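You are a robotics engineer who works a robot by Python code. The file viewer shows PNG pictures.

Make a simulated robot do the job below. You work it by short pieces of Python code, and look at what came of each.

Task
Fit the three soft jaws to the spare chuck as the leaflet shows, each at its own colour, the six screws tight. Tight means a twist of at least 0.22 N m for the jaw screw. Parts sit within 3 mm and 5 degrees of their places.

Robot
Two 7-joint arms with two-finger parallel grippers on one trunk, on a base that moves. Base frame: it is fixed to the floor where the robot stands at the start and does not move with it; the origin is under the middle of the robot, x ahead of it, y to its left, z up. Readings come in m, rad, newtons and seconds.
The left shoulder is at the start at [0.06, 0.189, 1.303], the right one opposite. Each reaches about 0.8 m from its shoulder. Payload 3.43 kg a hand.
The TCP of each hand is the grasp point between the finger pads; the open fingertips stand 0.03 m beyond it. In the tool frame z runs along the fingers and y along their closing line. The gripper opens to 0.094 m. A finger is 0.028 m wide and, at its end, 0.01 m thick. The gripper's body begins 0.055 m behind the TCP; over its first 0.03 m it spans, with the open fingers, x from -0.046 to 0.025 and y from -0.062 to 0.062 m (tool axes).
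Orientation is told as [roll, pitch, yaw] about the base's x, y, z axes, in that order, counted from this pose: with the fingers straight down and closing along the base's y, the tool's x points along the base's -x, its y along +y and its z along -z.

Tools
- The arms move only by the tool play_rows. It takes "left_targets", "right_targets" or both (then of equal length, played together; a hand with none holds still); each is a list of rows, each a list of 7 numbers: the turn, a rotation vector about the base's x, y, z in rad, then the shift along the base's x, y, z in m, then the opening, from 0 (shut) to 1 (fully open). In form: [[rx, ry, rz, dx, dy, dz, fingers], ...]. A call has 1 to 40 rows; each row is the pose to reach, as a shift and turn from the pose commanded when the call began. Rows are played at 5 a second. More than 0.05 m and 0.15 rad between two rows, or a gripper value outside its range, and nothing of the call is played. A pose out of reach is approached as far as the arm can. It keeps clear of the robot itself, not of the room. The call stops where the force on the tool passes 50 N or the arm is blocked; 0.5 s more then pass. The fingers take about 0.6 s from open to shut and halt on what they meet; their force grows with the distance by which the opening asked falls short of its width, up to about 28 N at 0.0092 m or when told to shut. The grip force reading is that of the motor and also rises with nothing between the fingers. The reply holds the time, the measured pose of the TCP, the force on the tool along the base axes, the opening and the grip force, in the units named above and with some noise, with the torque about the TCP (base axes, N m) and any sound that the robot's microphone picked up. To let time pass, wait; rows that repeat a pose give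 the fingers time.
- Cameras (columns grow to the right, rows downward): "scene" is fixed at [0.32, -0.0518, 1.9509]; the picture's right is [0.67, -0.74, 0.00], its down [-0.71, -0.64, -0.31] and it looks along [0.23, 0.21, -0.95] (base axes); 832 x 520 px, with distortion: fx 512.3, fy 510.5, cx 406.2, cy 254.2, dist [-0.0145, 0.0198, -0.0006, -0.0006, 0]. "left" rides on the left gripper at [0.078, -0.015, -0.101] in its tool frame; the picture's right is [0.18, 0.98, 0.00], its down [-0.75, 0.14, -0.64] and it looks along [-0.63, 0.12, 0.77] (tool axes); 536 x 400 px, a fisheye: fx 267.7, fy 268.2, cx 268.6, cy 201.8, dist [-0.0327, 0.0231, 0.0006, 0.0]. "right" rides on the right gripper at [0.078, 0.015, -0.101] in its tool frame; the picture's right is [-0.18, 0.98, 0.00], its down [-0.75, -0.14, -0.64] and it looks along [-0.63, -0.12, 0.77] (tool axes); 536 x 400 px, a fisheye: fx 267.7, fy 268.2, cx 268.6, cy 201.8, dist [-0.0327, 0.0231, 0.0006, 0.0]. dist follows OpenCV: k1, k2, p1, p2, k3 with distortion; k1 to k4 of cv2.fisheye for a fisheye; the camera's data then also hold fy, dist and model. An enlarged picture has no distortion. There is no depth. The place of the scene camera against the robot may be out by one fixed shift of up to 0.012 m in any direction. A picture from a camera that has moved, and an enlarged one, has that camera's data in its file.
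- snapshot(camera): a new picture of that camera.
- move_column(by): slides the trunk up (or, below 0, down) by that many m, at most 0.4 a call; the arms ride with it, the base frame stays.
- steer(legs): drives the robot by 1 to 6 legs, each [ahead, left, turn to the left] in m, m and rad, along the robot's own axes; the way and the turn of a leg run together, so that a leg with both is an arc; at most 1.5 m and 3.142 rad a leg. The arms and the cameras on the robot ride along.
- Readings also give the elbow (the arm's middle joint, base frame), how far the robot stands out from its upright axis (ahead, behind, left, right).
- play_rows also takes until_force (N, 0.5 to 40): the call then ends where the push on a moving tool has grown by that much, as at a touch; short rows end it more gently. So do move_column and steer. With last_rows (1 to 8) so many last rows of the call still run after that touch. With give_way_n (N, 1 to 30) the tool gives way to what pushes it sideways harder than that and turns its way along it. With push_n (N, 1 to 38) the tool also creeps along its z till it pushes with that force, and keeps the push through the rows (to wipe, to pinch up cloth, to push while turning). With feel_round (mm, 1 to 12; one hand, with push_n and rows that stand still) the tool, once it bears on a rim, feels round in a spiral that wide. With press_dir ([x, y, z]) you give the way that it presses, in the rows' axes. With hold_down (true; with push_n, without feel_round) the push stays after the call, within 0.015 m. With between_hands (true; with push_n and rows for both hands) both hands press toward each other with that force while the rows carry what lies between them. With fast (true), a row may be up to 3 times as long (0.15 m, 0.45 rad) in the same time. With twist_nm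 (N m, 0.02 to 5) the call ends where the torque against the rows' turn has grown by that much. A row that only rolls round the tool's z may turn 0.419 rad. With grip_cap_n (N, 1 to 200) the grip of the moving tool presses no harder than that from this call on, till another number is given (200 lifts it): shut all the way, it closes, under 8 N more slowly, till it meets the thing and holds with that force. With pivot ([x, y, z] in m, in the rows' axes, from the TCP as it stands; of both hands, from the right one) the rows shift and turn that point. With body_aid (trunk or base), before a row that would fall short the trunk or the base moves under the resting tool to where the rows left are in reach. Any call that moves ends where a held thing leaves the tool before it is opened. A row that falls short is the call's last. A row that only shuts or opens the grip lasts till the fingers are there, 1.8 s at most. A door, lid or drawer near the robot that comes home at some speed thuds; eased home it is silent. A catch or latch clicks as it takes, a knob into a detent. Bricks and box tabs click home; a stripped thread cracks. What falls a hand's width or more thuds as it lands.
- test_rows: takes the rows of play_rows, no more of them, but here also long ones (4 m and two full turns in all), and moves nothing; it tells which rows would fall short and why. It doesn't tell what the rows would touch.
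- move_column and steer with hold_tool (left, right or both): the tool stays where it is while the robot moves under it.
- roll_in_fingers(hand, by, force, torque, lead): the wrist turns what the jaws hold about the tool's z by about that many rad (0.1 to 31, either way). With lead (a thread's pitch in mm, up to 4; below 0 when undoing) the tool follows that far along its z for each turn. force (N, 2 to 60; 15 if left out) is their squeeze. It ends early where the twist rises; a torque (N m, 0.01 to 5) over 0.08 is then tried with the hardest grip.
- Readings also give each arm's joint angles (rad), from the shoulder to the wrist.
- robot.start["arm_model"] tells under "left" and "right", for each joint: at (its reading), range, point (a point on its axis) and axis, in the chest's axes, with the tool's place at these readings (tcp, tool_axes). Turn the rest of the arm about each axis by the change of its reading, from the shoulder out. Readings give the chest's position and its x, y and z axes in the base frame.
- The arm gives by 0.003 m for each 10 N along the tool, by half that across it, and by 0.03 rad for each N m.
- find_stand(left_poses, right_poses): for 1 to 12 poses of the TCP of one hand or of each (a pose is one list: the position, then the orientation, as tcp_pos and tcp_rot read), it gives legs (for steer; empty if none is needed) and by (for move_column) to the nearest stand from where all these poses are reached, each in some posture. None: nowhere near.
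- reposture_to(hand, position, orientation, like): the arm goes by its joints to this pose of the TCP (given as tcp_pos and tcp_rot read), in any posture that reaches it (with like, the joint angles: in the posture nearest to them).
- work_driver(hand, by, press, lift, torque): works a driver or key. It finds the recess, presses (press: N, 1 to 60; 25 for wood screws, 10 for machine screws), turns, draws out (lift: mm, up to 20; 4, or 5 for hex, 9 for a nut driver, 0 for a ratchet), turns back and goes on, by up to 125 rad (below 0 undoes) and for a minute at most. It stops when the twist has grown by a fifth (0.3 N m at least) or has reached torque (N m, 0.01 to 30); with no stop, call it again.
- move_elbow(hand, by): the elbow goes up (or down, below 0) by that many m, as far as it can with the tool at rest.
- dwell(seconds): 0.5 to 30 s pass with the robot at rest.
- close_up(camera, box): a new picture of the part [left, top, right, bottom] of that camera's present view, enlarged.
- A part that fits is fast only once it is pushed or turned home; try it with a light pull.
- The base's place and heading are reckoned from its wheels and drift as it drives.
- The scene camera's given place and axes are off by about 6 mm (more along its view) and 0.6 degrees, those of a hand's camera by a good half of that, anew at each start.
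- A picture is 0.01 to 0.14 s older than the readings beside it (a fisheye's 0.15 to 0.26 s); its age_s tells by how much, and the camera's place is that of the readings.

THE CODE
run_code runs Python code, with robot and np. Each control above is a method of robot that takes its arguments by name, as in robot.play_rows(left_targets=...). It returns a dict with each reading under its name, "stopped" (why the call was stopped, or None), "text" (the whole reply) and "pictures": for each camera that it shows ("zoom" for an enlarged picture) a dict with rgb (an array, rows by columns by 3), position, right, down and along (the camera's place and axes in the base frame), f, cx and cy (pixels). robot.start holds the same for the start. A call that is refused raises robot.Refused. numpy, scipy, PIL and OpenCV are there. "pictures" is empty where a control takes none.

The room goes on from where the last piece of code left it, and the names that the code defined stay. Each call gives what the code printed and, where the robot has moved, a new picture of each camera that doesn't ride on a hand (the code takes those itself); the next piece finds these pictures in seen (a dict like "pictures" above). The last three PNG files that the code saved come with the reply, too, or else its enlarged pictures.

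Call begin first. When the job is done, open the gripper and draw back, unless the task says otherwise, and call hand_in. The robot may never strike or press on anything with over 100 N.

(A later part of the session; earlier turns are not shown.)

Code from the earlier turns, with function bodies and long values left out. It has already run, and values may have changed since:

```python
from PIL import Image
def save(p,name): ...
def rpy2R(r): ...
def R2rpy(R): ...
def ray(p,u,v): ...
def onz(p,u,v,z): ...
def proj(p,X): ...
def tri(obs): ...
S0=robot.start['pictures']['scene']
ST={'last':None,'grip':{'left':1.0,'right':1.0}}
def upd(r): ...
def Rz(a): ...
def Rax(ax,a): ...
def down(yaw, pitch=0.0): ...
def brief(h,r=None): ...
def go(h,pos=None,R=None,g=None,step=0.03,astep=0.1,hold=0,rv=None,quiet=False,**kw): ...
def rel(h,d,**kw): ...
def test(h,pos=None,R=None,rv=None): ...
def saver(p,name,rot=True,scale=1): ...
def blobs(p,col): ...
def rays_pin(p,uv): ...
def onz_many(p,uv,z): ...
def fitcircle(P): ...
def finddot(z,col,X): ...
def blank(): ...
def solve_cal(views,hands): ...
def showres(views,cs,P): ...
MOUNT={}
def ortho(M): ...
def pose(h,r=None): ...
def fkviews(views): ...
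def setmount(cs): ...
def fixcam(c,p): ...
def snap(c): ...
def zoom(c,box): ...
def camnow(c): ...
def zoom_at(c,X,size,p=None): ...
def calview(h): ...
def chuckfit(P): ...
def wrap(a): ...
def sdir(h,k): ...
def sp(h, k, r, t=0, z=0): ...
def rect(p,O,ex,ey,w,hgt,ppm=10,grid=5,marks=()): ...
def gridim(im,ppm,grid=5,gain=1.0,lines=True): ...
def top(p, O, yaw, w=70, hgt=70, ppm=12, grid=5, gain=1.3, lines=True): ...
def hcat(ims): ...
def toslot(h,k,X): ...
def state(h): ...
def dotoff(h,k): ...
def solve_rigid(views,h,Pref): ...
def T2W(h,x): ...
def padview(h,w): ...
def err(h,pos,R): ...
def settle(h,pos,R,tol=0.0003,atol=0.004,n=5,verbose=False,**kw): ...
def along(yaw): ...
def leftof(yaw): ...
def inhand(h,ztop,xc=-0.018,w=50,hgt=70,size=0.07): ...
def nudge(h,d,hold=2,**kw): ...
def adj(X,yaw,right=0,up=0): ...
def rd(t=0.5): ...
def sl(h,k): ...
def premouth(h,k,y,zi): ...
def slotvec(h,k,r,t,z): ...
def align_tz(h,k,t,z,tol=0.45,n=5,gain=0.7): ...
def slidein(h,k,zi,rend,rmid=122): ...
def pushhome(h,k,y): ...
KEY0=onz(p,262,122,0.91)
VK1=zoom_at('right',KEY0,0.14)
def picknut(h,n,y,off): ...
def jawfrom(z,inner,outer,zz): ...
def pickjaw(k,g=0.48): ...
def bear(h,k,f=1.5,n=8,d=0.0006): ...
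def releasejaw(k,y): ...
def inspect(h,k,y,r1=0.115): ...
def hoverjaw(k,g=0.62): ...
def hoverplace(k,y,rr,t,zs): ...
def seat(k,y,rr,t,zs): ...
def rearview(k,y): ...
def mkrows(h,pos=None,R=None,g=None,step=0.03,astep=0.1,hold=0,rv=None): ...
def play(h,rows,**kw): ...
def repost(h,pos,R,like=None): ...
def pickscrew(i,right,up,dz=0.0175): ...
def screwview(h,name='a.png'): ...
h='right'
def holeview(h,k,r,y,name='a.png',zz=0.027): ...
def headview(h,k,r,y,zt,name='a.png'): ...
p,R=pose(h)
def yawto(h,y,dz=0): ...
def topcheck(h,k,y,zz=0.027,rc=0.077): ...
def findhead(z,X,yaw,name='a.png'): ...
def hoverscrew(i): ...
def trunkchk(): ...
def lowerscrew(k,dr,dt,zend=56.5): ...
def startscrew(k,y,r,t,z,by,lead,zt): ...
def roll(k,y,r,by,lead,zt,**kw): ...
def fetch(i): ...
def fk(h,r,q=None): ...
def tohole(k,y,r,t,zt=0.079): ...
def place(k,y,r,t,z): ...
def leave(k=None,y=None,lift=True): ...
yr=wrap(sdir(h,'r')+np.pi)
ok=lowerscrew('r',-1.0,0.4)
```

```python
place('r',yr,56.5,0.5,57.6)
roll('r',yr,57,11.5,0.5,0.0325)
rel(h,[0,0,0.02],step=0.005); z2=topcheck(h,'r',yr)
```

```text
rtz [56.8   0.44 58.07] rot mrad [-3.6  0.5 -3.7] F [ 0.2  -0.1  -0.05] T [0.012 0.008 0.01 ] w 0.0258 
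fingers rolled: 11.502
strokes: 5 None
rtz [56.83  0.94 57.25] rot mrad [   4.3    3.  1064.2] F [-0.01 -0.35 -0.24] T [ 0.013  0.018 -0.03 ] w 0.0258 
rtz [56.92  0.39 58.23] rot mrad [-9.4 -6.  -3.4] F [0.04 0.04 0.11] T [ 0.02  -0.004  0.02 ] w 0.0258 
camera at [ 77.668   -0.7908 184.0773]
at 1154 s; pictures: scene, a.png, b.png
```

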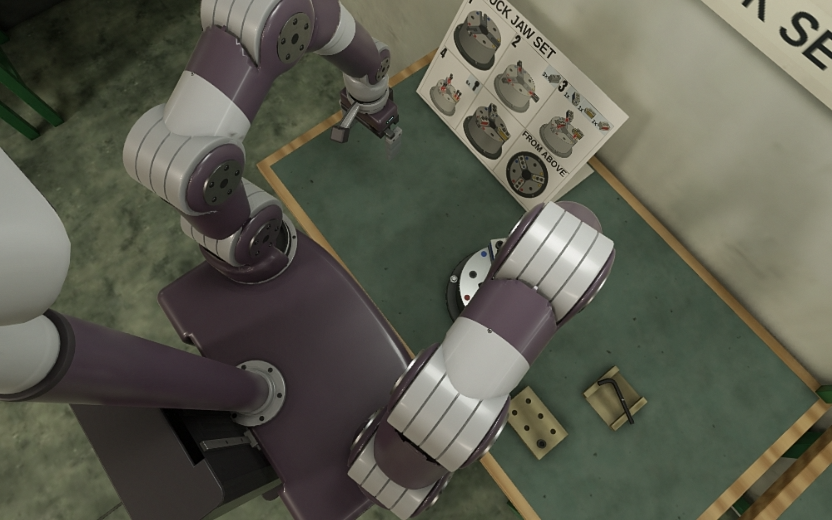

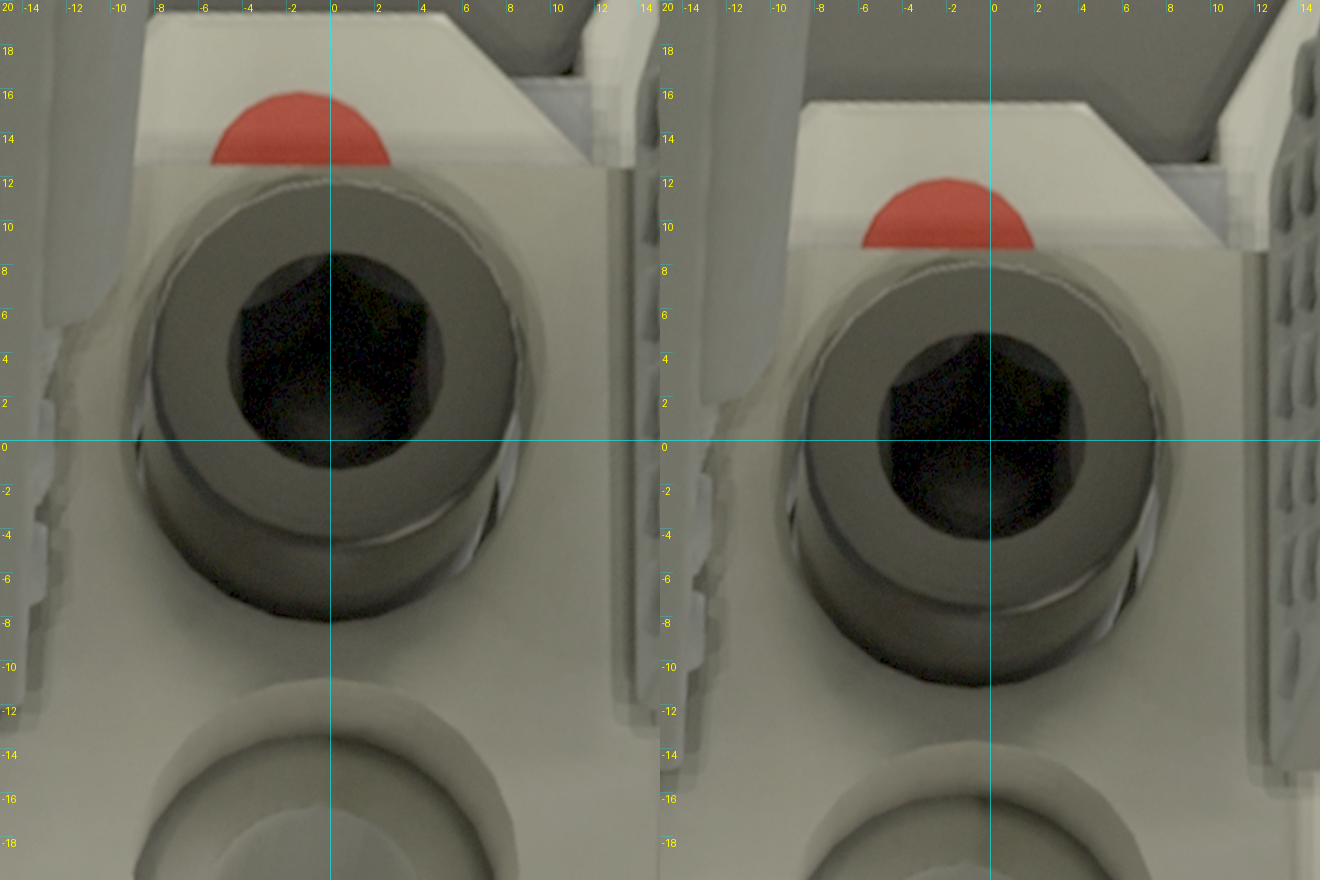

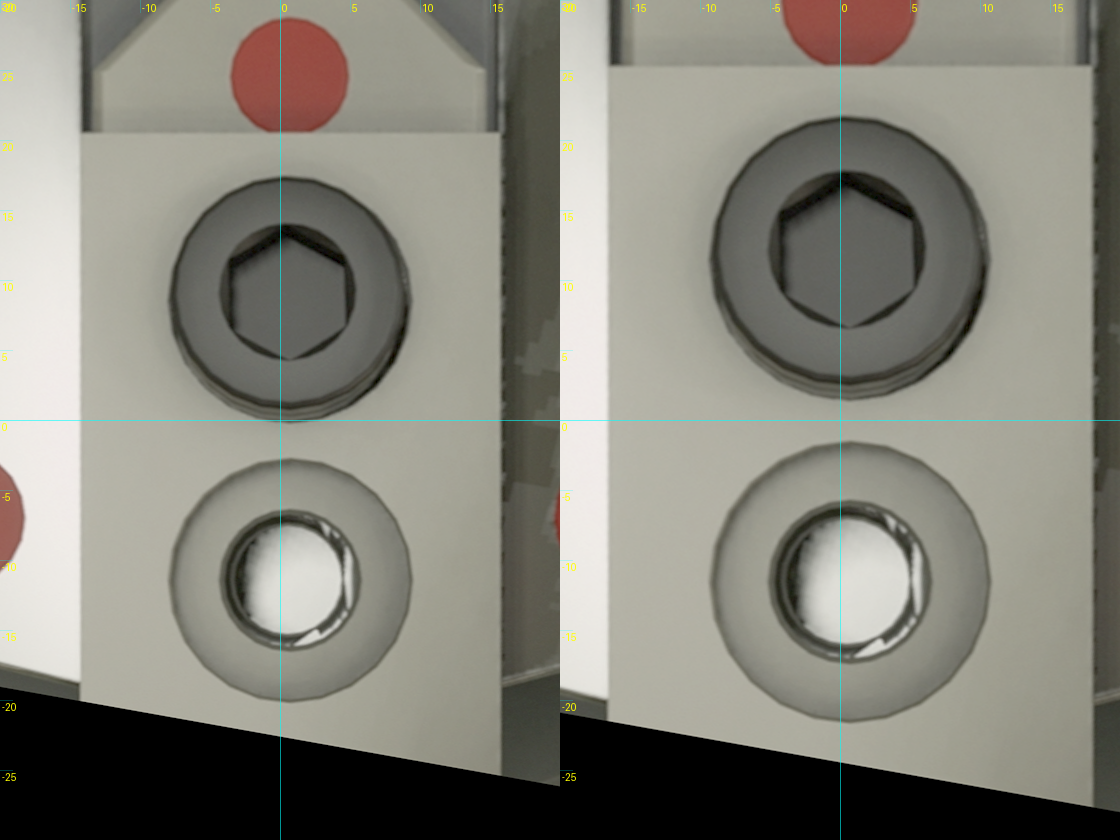

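```python
leave(lift=False); ok=fetch(0)
if ok:
    tohole('r',yr,0.0775,0.0003)
    z=holeview(h,'r',0.077,yr,'c.png')
```

```text
repost [-0.054, 0.267, 0.541, 1.929, 0.007, 0.403, -1.534] None
tcp rel [-0.65 -0.2  36.2 ] [0.66, 0.407, 0.972, 1.754, 0.059, 0.01, -2.302] [-0.862, 0.128]
head at [-0.39  0.51] free fit [-0.39  0.42  8.07] score 0.5
head at [-0.39  0.51] free fit [-0.39  0.41  8.08] score 0.5
trunk -0.0
[ 0.14  0.38 -1.17]
right pos [ 0.4555 -0.2938  0.9428] rot [ 0.003 -0.004  1.386] F [0.4, 0.4, 0.0] [0.04, -0.21, 0.05] T [0.01, -0.03, -0.02] w 0.0153 gf 28.3 stop None
right pos [ 0.4559 -0.2944  0.9702] rot [ 0.003 -0.004  1.386] F [-0.2, -1.0, -0.2] [-0.14, -0.14, -0.14] T [0.02, 0.01, -0.03] w 0.0153 gf 28.0 stop None
rtz [77.67  0.59 90.88] rot mrad [ 0.5  4.2 -1.8] F [ 0.25 -0.03 -0.34] T [-0.005 -0.029  0.01 ] w 0.0153 
rtz [77.25  0.73 80.68] rot mrad [ 0.3  3.2 -1.8] F [-0.13 -0.13 -0.16] T [ 0.013  0.018 -0.02 ] w 0.0153 
-1.5 [-0.408, 0.166, 0.798, 1.918, 0.005, 0.262, 0.391]
at 1185 s; pictures: scene, b.png, a.png, c.png
```

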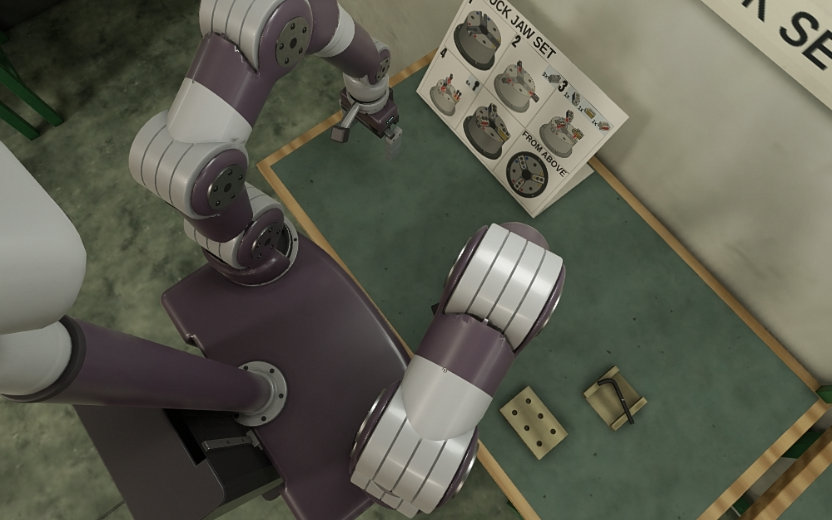

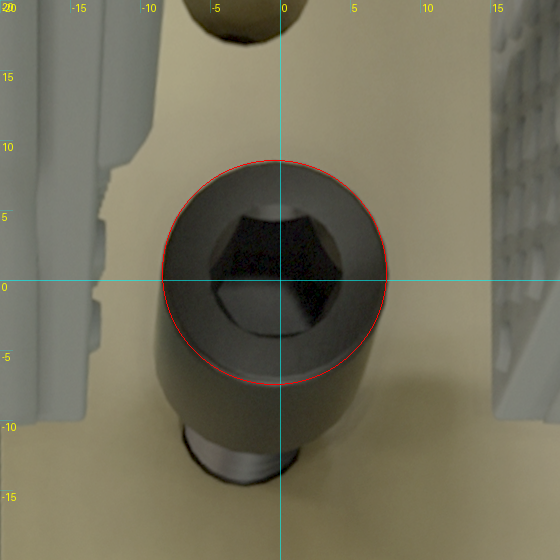

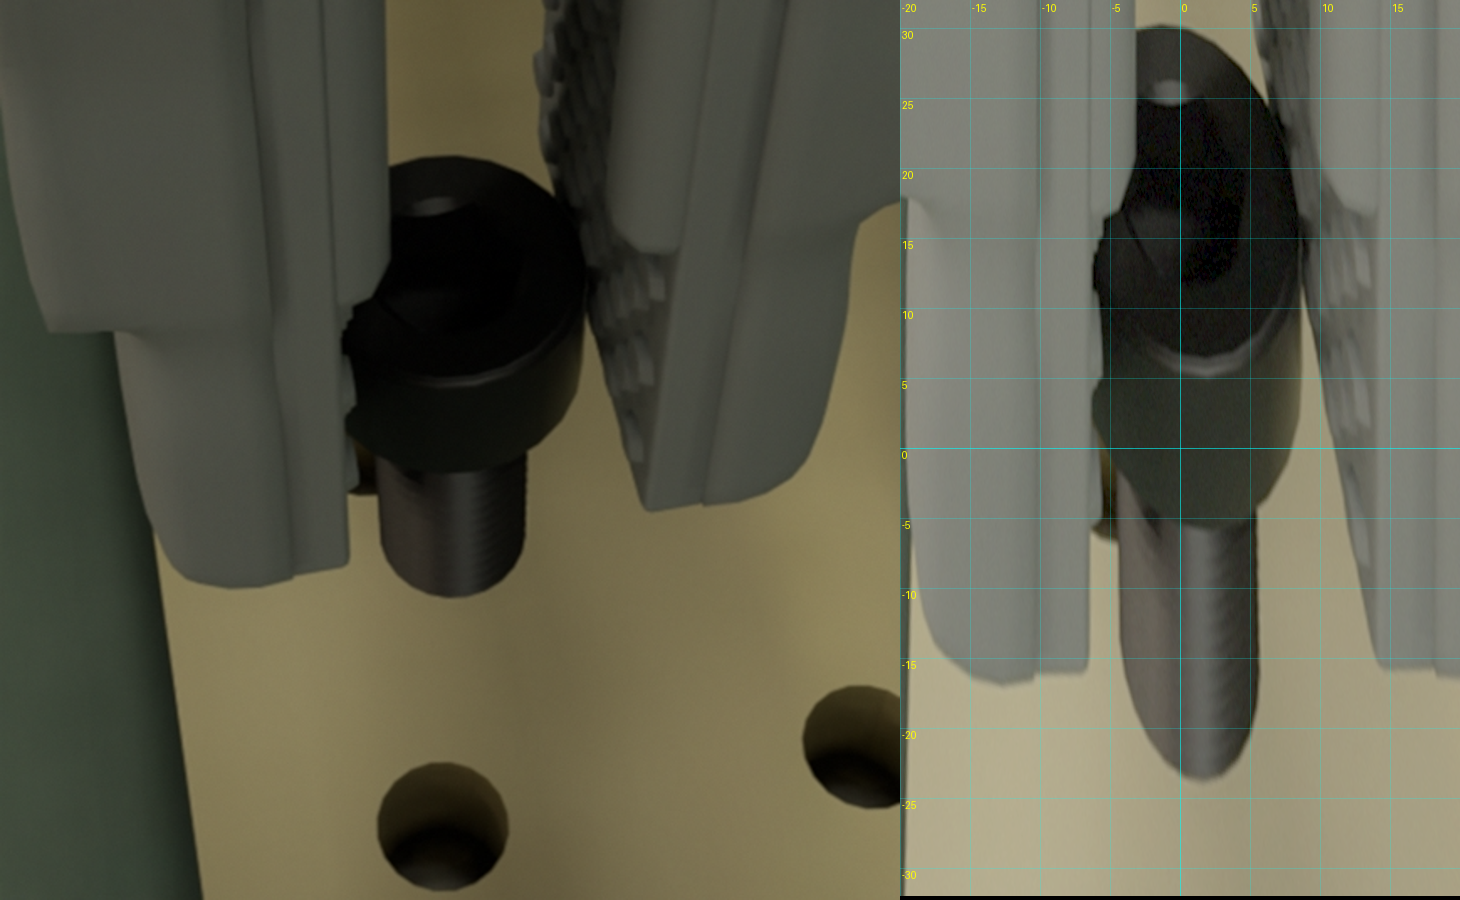

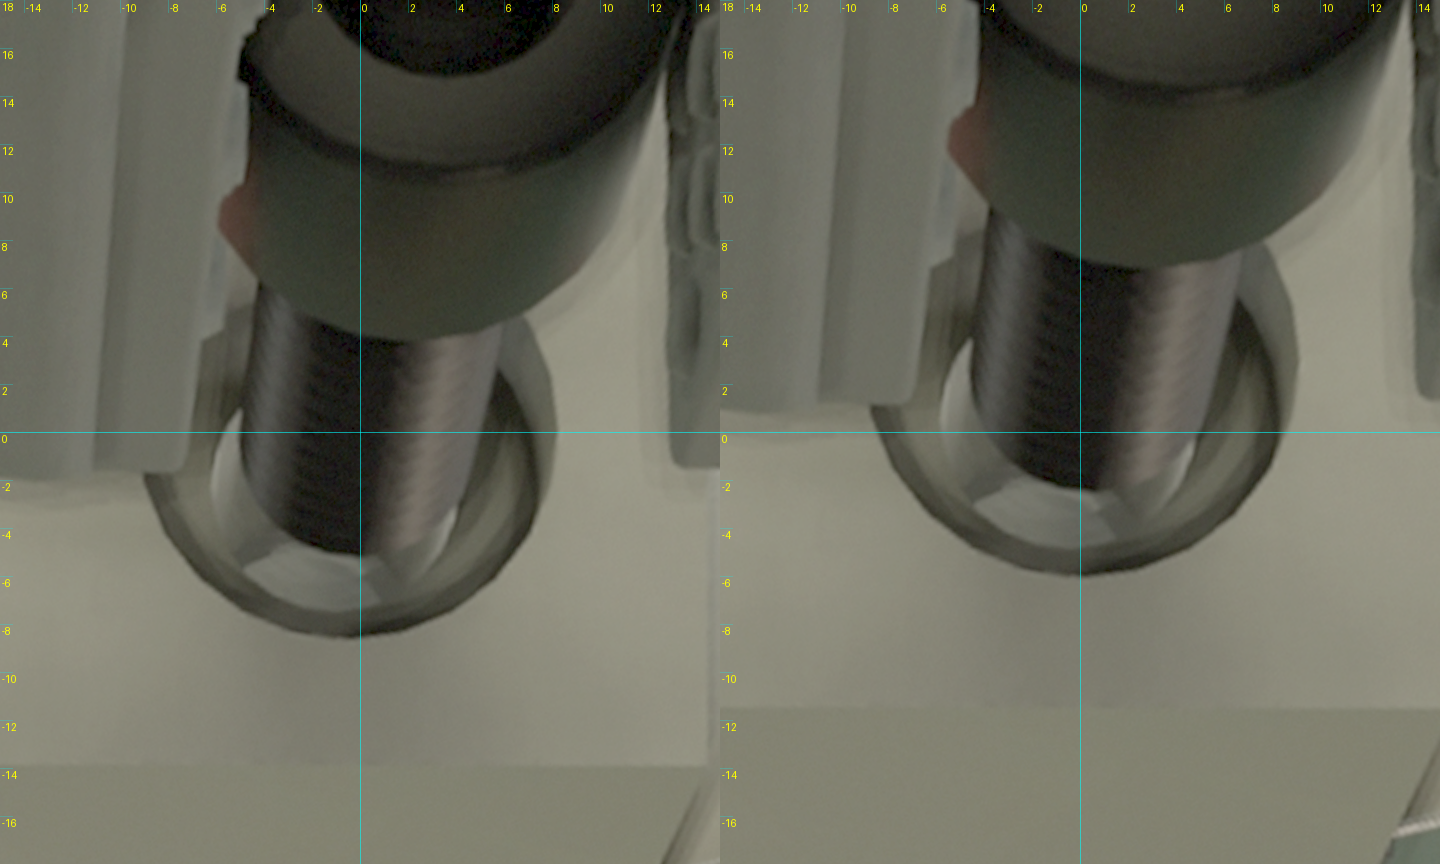

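```python
import time
h='right'
sl(h,'r')
ok=lowerscrew('r',-0.4,0.5)
print(ok)
sl(h,'r')
```

```text
rtz [77.25  0.73 80.68] rot mrad [ 0.3  3.2 -1.8] F [-0.13 -0.13 -0.16] T [ 0.013  0.018 -0.02 ] w 0.0153 
rtz [77.15  0.74 72.36] rot mrad [ 0.7  4.1 -1.9] F [-0.39 -0.1  -0.2 ] T [-0.017 -0.038  0.   ] w 0.0153 
STOPPED stopped in row 19 (right hand): the force on the tool changed by as much as was asked; the commanded pose now lies on the row's line, as far along as the tool got
rtz [77.85  0.57 60.19] rot mrad [ 0.5  5.4 -0.8] F [ 0.18  0.35 -1.17] T [-0.013 -0.018  0.01 ] w 0.0153 
True
rtz [77.85  0.57 60.19] rot mrad [ 0.5  5.4 -0.8] F [ 0.18  0.35 -1.17] T [-0.013 -0.018  0.01 ] w 0.0153
at 1193 s; pictures: scene
```

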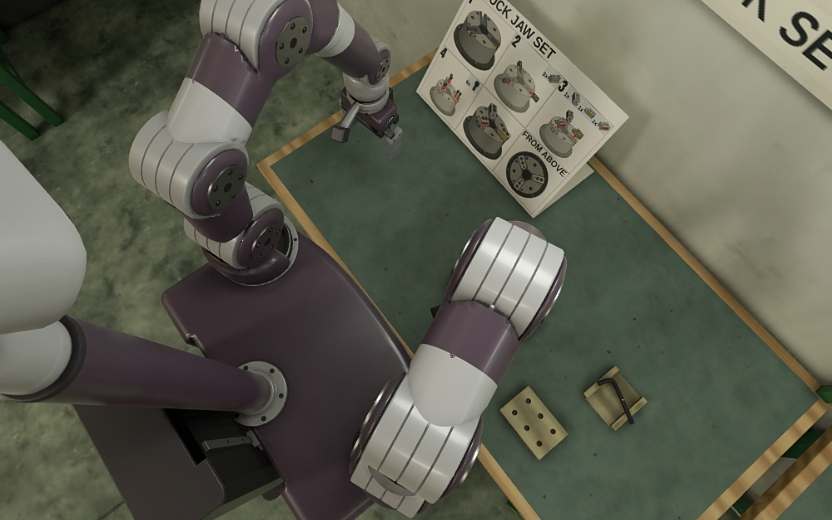

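```python
r_=startscrew('r',yr,76.5,0.7,62.4,0,0,0.0385)
print(r_)
sl(h,'r')
```

```text
rtz [76.94  1.01 63.72] rot mrad [ 0.8  6.3 -1.8] F [ 0.06 -0.02 -0.15] T [-0.031 -0.004  0.   ] w 0.0255 
rtz [76.04  1.37 61.81] rot mrad [ 0.4  5.3 -1.8] F [-0.13  0.14 -0.26] T [-0.01   0.002 -0.01 ] w 0.0255 
rtz [75.31  1.38 63.45] rot mrad [-0.   4.4 -2.8] F [ 0.41 -0.03  0.17] T [ 0.002  0.01  -0.02 ] w 0.0255 
rtz [76.93  0.7  62.29] rot mrad [ 0.8  6.2 -2.8] F [-0.22  0.2   0.36] T [0.005 0.029 0.   ] w 0.0255 
trunk -1.5
None
rtz [76.93  0.7  62.29] rot mrad [ 0.8  6.2 -2.8] F [-0.22  0.2   0.36] T [0.005 0.029 0.   ] w 0.0255
at 1200 s; pictures: scene, b.png
```

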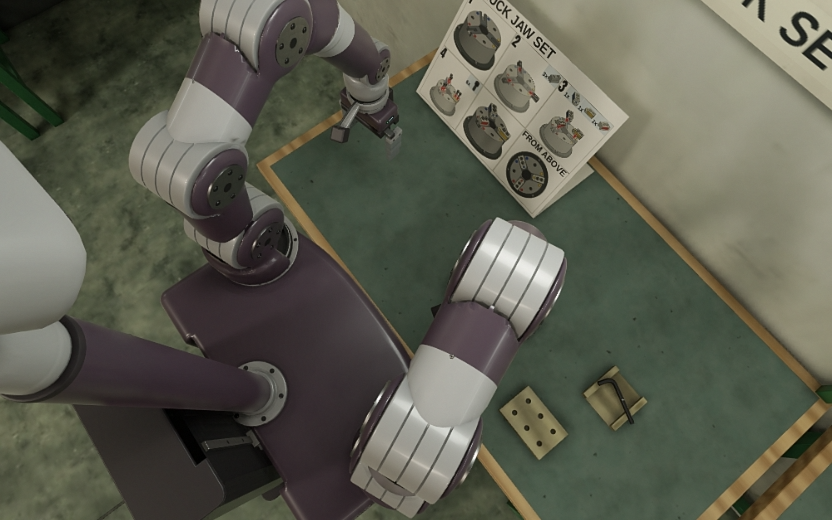

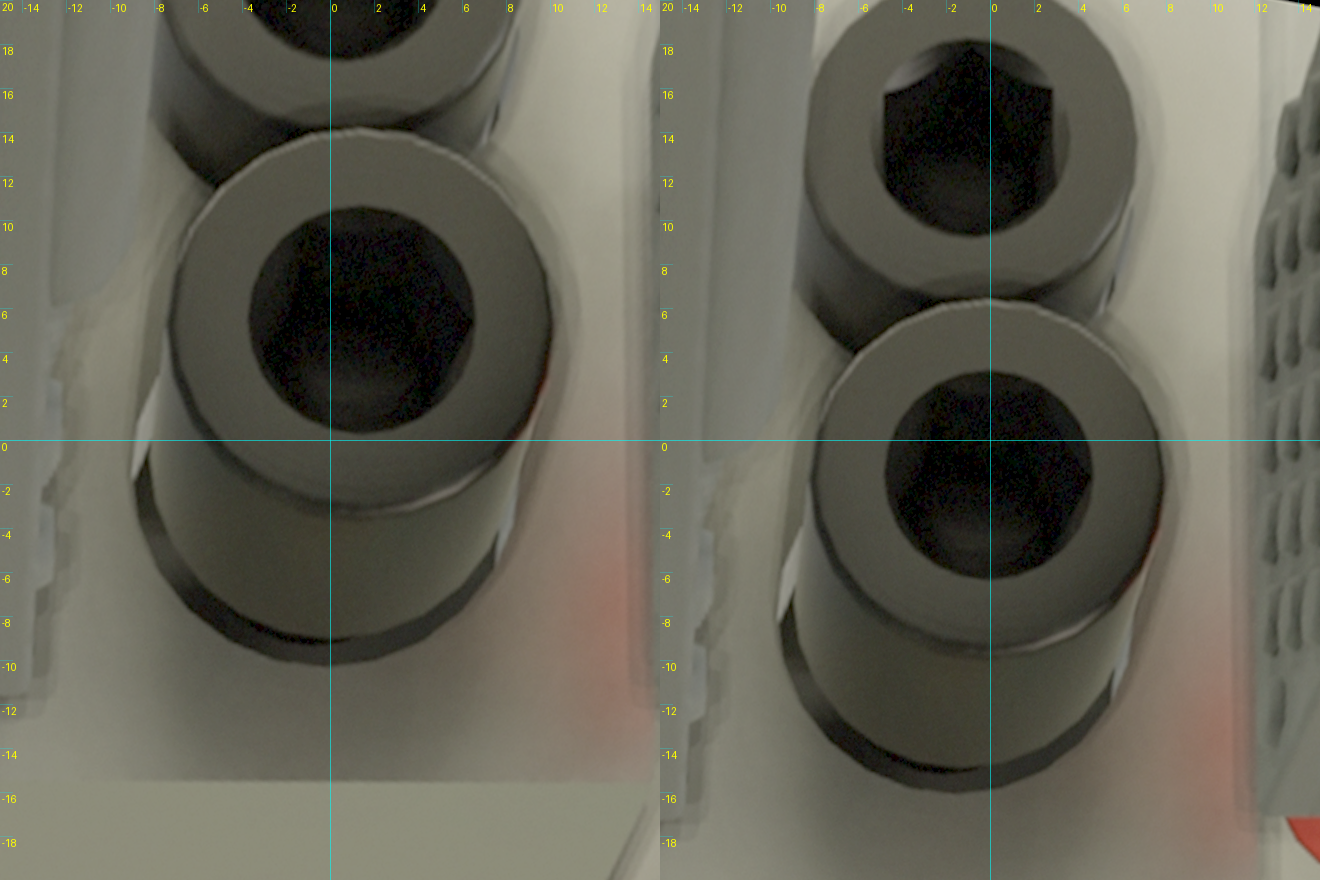

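```python
r_=roll('r',yr,77,15.7,0.3,0.0355)
sl(h,'r')
```

```text
fingers rolled: 15.708
strokes: 7 None
rtz [77.42  0.67 61.73] rot mrad [ 17.  -13.3   5.5] F [ 0.    0.07 -0.03] T [ 0.038 -0.017  0.   ] w 0.026 
rtz [76.99  1.45 62.87] rot mrad [ 16.7 -14.1   7.5] F [-0.   -0.01  0.23] T [-0.004 -0.02   0.   ] w 0.026 
rtz [76.99  1.45 62.87] rot mrad [ 16.7 -14.1   7.5] F [-0.   -0.01  0.23] T [-0.004 -0.02   0.   ] w 0.026
at 1254 s; pictures: scene, a.png
```

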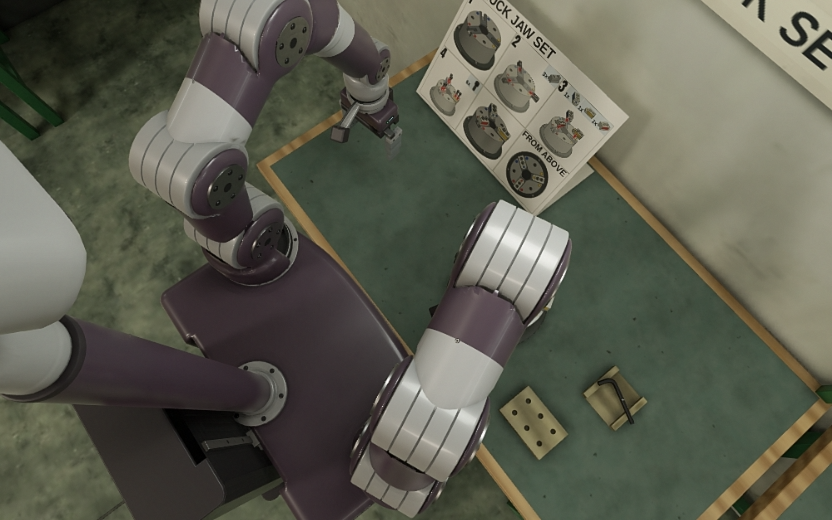

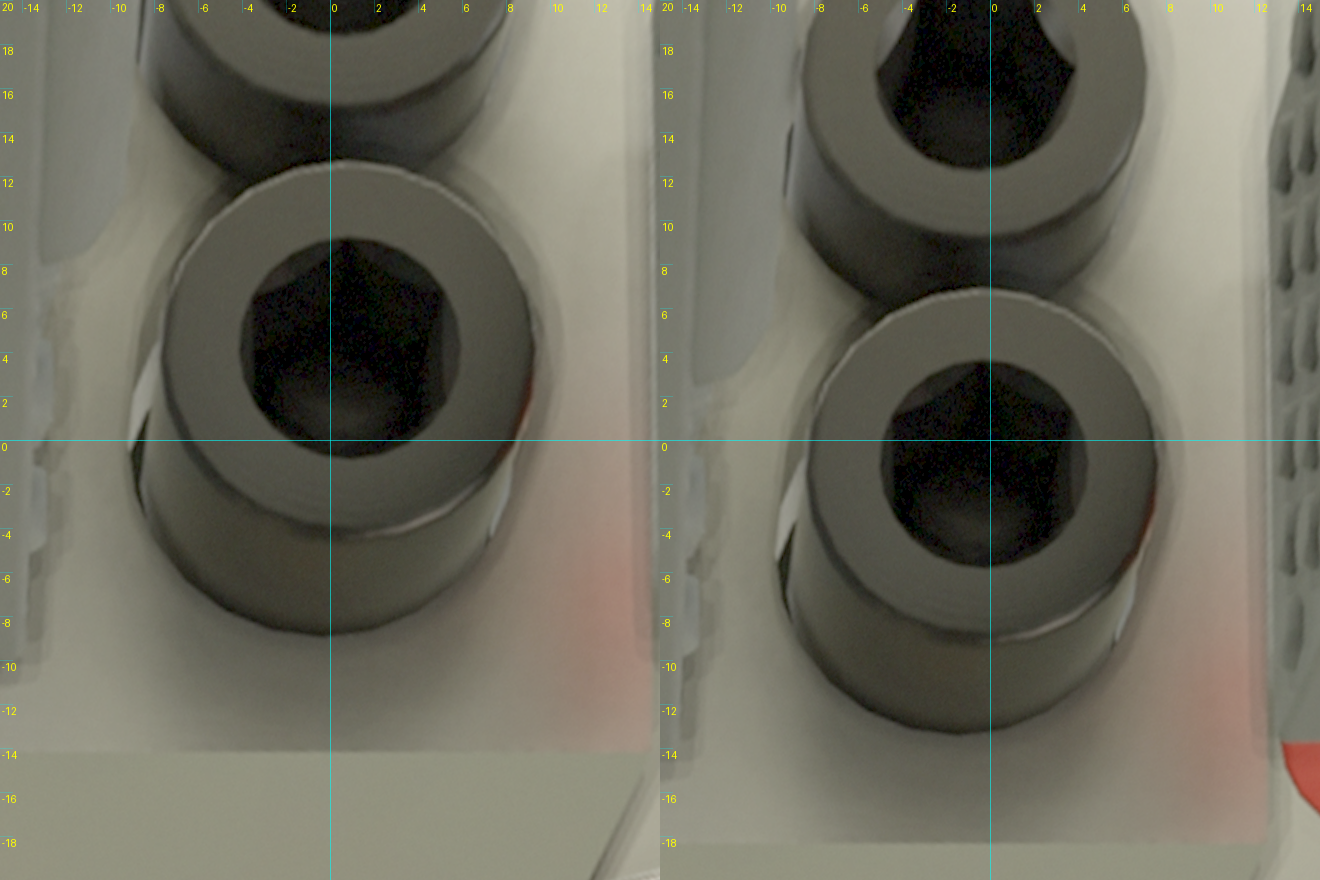

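```python
leave()
brief('right')
p=zoom('scene',[410,0,640,230]); save(p['rgb'],'a.png') if True else None
p2=zoom('scene',[560,350,670,450]); save(p2['rgb'],'b.png')
```

```text
repost [-0.054, 0.284, 0.456, 1.984, 0.003, 0.414, -1.534] None
right pos [ 0.6006 -0.1393  1.1002] rot [-0.007  0.     1.388] F [-0.2, -0.1, -0.2] [-0.08, 0.18, -0.25] T [-0.03, 0.02, 0.01] w 0.026 gf 0.0 stop None
Traceback (most recent call last):
  File "code122", line 3, in <module>
    p=zoom('scene',[410,0,640,230]); save(p['rgb'],'a.png') if True else None
                                     ~~~~^^^^^^^^^^^^^^^^^^
  File "code1", line 8, in save
    Image.fromarray(p['rgb']).save(name)
                    ~^^^^^^^
IndexError: only integers, slices (`:`), ellipsis (`...`), numpy.newaxis (`None`) and integer or boolean arrays are valid indices
at 1261 s; pictures: scene, 1177_zoom.png
```

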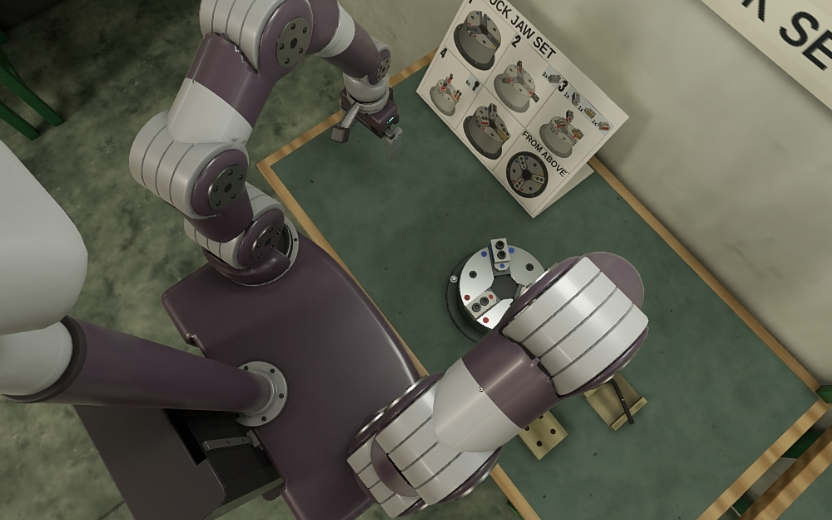

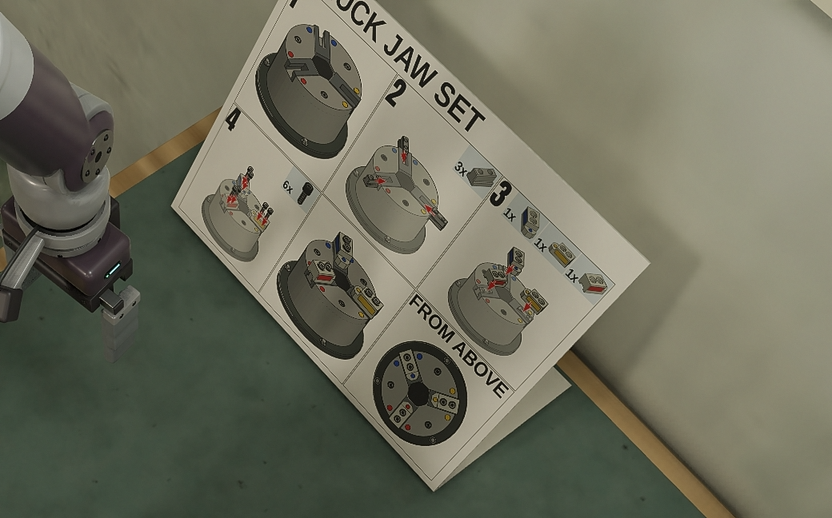

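```python
h='right'
print(KEY0)
go(h,np.array([0.62,-0.30,1.06]),down(1.39),g=0.5)
brief(h)
VK2=zoom_at('right',np.array([0.62,-0.345,0.91]),0.17) if False else None
p=snap('right'); save(p,'a.png'); save(VK1,'b.png')
print(proj(p,np.array([0.62,-0.35,0.91])))
```

```text
[ 0.6233 -0.3525  0.91  ]
right pos [ 0.6217 -0.2985  1.0601] rot [-0.005 -0.002  1.388] F [0.5, 0.9, -0.3]  T [0.02, 0.0, -0.02] w 0.0469 gf 0.1 stop None
[[246.852   54.5839]]
at 1262 s; pictures: scene, a.png, b.png
```

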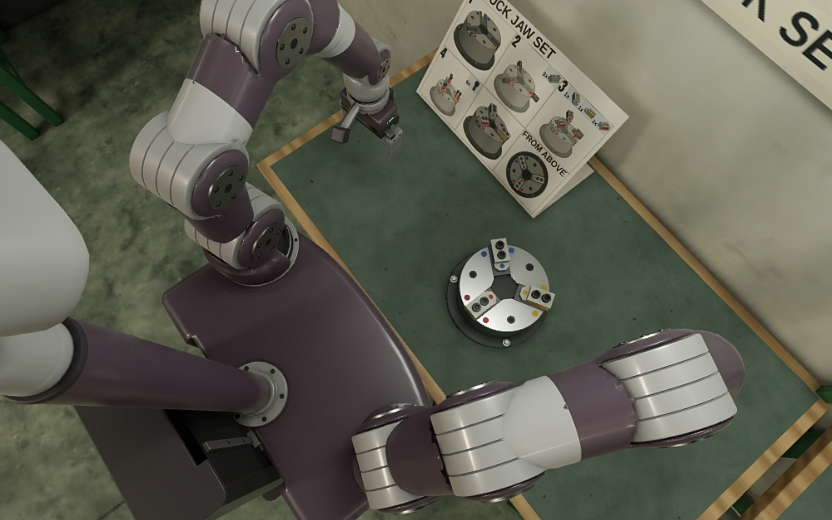

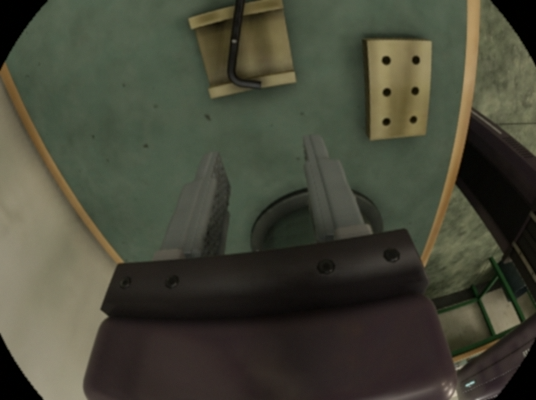

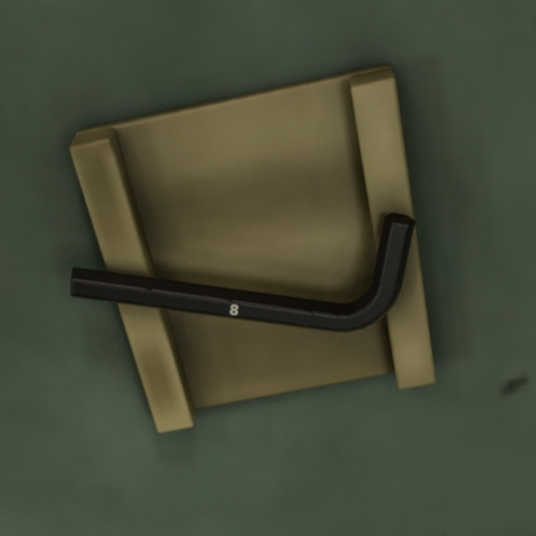

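```python
h='right'
go(h,np.array([0.615,-0.365,1.03]),down(1.39),g=0.6); rd(0.5)
p=snap('right'); save(p,'a.png')
print(proj(p,np.array([0.62,-0.35,0.91])))
VK2=zoom('right',[160,20,360,220]); save(VK2,'b.png')
Image.fromarray(S0['rgb'][350:450,560:680]).resize((720,600),Image.LANCZOS).save('c.png')
```

```text
[[267.2479 125.7387]]
at 1265 s; pictures: scene, a.png, b.png, c.png
```

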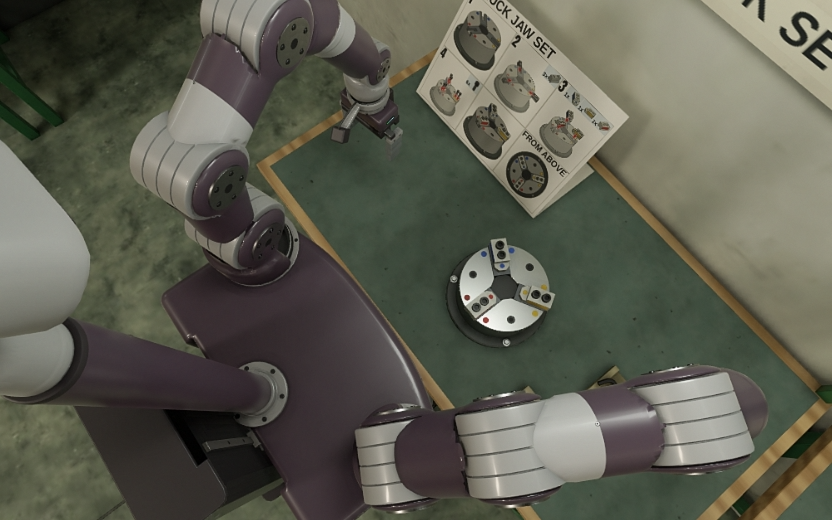

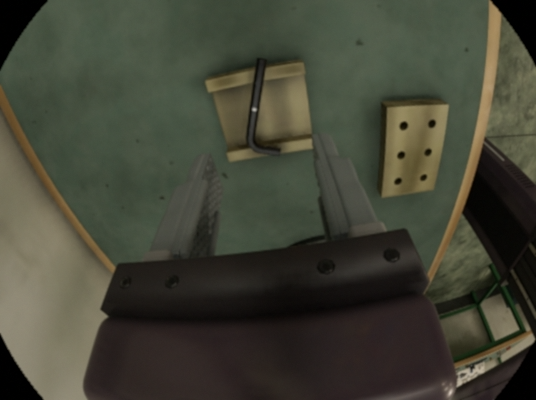

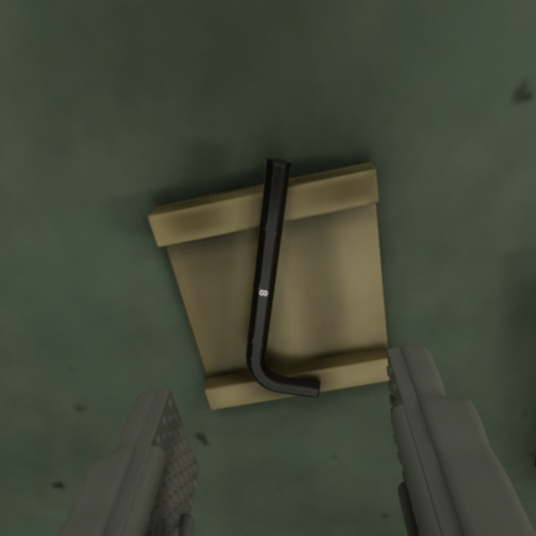

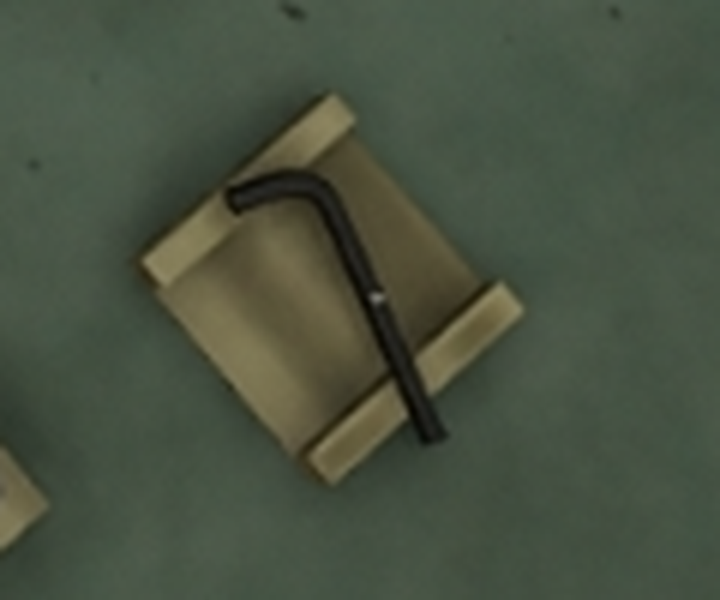

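```python
for n,a,b in [('8',(234,310),(263.5,293)),('longtip',(72,282),(279,163)),('shorttip',(400,221),(318,385)),('c1',(71,147),(375,169)),('c2',(159,432),(149,218)),('c3',(393,77),(391,380)),('c4',(436,382),(213,409)),('base',(195,407),(168,247))]:
    print(n,tri([(VK1,*a),(VK2,*b)]))
import builtins
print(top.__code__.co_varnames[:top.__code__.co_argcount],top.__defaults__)
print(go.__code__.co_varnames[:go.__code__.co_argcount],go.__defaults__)
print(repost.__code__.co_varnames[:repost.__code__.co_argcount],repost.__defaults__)
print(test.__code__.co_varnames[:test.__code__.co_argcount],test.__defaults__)
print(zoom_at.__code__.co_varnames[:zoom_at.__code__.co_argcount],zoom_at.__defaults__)
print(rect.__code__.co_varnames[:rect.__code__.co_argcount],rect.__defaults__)
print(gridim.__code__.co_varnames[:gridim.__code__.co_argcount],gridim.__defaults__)
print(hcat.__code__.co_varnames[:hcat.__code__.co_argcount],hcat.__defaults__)
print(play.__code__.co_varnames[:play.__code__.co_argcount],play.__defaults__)
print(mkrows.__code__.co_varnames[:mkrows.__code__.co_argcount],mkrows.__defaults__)
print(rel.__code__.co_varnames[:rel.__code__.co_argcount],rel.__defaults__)
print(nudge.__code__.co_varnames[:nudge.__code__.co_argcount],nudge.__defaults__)
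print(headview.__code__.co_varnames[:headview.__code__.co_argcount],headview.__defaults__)
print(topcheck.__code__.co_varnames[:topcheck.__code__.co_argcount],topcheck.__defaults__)
print(MOUNT)
print(ST['last'].keys())
```

```text
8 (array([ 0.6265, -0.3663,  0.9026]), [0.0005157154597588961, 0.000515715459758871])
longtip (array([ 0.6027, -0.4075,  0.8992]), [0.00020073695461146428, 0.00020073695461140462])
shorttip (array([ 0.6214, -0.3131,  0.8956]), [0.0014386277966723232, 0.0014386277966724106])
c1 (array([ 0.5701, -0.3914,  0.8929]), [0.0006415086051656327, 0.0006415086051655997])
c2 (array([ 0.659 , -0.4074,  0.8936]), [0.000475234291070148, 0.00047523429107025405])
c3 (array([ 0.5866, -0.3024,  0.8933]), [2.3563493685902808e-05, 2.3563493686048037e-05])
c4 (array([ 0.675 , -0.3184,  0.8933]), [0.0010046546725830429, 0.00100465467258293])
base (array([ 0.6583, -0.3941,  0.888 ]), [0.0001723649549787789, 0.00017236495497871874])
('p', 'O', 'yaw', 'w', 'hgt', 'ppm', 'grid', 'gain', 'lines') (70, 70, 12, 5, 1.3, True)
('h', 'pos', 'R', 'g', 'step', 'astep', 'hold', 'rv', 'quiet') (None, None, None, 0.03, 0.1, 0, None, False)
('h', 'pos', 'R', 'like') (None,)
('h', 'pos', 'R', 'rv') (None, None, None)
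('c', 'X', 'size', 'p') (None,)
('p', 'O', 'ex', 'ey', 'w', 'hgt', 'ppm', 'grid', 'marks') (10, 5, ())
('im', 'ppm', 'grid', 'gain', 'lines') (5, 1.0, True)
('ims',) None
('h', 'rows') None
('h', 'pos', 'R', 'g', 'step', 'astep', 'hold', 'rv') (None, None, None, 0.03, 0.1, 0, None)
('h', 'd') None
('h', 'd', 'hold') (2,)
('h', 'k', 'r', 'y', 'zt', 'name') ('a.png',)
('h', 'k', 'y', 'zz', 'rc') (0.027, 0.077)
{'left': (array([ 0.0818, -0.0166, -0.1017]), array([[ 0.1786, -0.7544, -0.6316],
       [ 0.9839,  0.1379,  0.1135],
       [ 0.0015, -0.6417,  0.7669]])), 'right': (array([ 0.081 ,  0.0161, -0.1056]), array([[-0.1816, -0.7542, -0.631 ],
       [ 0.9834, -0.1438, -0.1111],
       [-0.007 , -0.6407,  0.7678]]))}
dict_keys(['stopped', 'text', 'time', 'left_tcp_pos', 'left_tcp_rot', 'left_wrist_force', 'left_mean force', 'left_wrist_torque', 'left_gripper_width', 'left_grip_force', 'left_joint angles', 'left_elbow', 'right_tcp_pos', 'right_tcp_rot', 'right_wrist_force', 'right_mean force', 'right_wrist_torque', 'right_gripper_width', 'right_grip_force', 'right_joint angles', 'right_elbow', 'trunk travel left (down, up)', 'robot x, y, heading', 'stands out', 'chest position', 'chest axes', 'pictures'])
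at 1265 s; pictures: none, as the robot has not moved
```

```python
h='right'
YK=1.047
K8=np.array([0.6265,-0.3663,0.9015])
go(h,np.array([K8[0],K8[1],0.975]),down(YK),g=0.45); rd(0.6)
brief(h)
VK3=zoom_at('right',K8,0.14)
im=top(VK3,K8,YK,110,120,8,10,2.0)
save(VK3,'a.png')
(im if isinstance(im,Image.Image) else Image.fromarray(im)).save('b.png')
print(type(im), trunkchk())
```

```text
right pos [ 0.6286 -0.3635  0.9753] rot [ 0.003 -0.001  1.049] F [0.8, -0.9, -1.0] [0.22, -0.13, 0.05] T [-0.01, 0.0, 0.02] w 0.0418 gf 0.1 stop None
<class 'PIL.Image.Image'> -1.8
at 1267 s; pictures: scene, a.png, b.png
```

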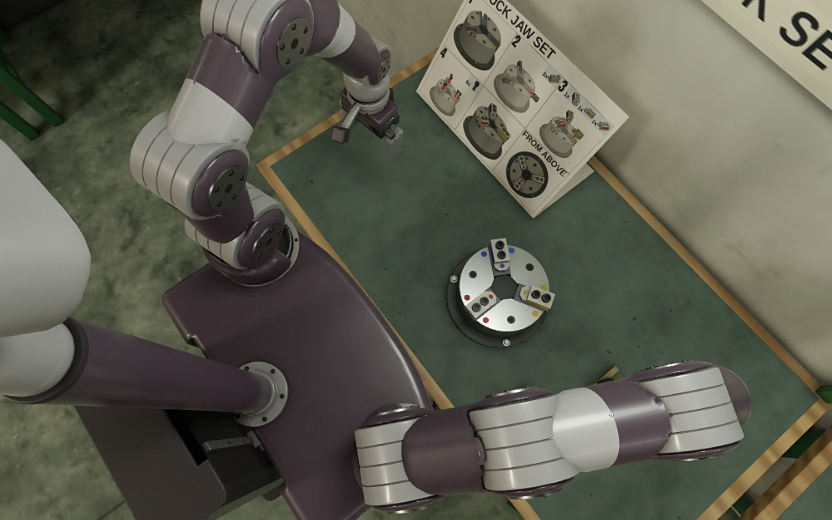

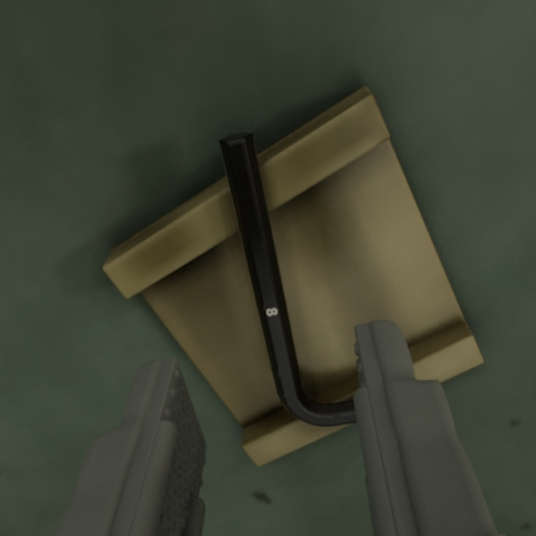

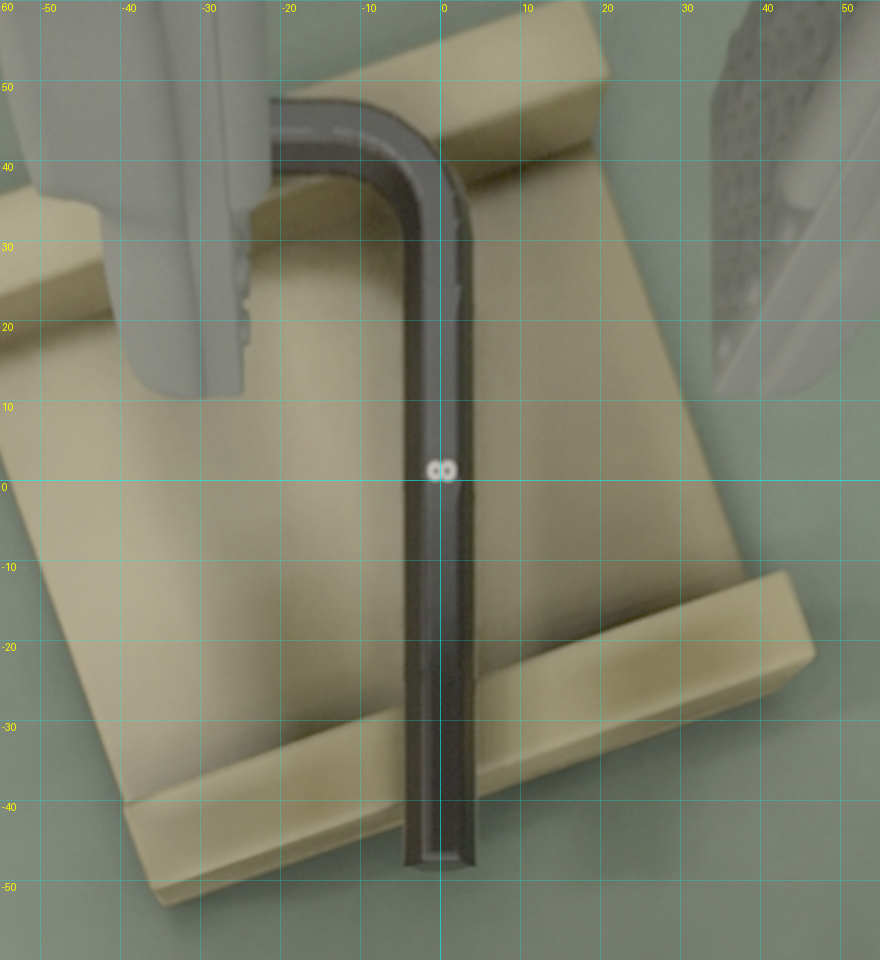

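```python
h='right'
print(tri([(VK1,234,310),(VK2,263.5,293),(VK3,272,312)]))
print(tri([(VK1,71,147),(VK2,375,169),(VK3,366,90)]))
print(tri([(VK1,159,432),(VK2,149,218),(VK3,103,268)]))
KG=K8-0.001*along(YK); 
go(h,np.array([KG[0],KG[1],0.945]),down(YK),g=0.24); rd(0.6)
brief(h)
print(pose(h)[0]-KG)
VK4=zoom_at('right',K8,0.10)
top(VK4,K8,YK,70,90,10,10,2.0).save('b.png')
```

```text
(array([ 0.6264, -0.3661,  0.9033]), [0.0003472944403200712, 0.0007501606089817816, 0.00042549693251803537])
(array([ 0.5702, -0.3918,  0.8919]), [0.000790169021042199, 0.0007516047350541049, 0.0006666870738675068])
(array([ 0.6591, -0.4074,  0.8938]), [0.0003215040865814733, 0.0006701615717979987, 0.0004413273915203012])
right pos [ 0.6286 -0.3664  0.9443] rot [0.002 0.001 1.048] F [0.1, -0.3, 0.2] [0.3, 0.17, -0.25] T [0.01, 0.0, 0.0] w 0.023 gf 0.0 stop None
[ 0.0002 -0.0002  0.0442]
at 1268 s; pictures: scene, b.png
```

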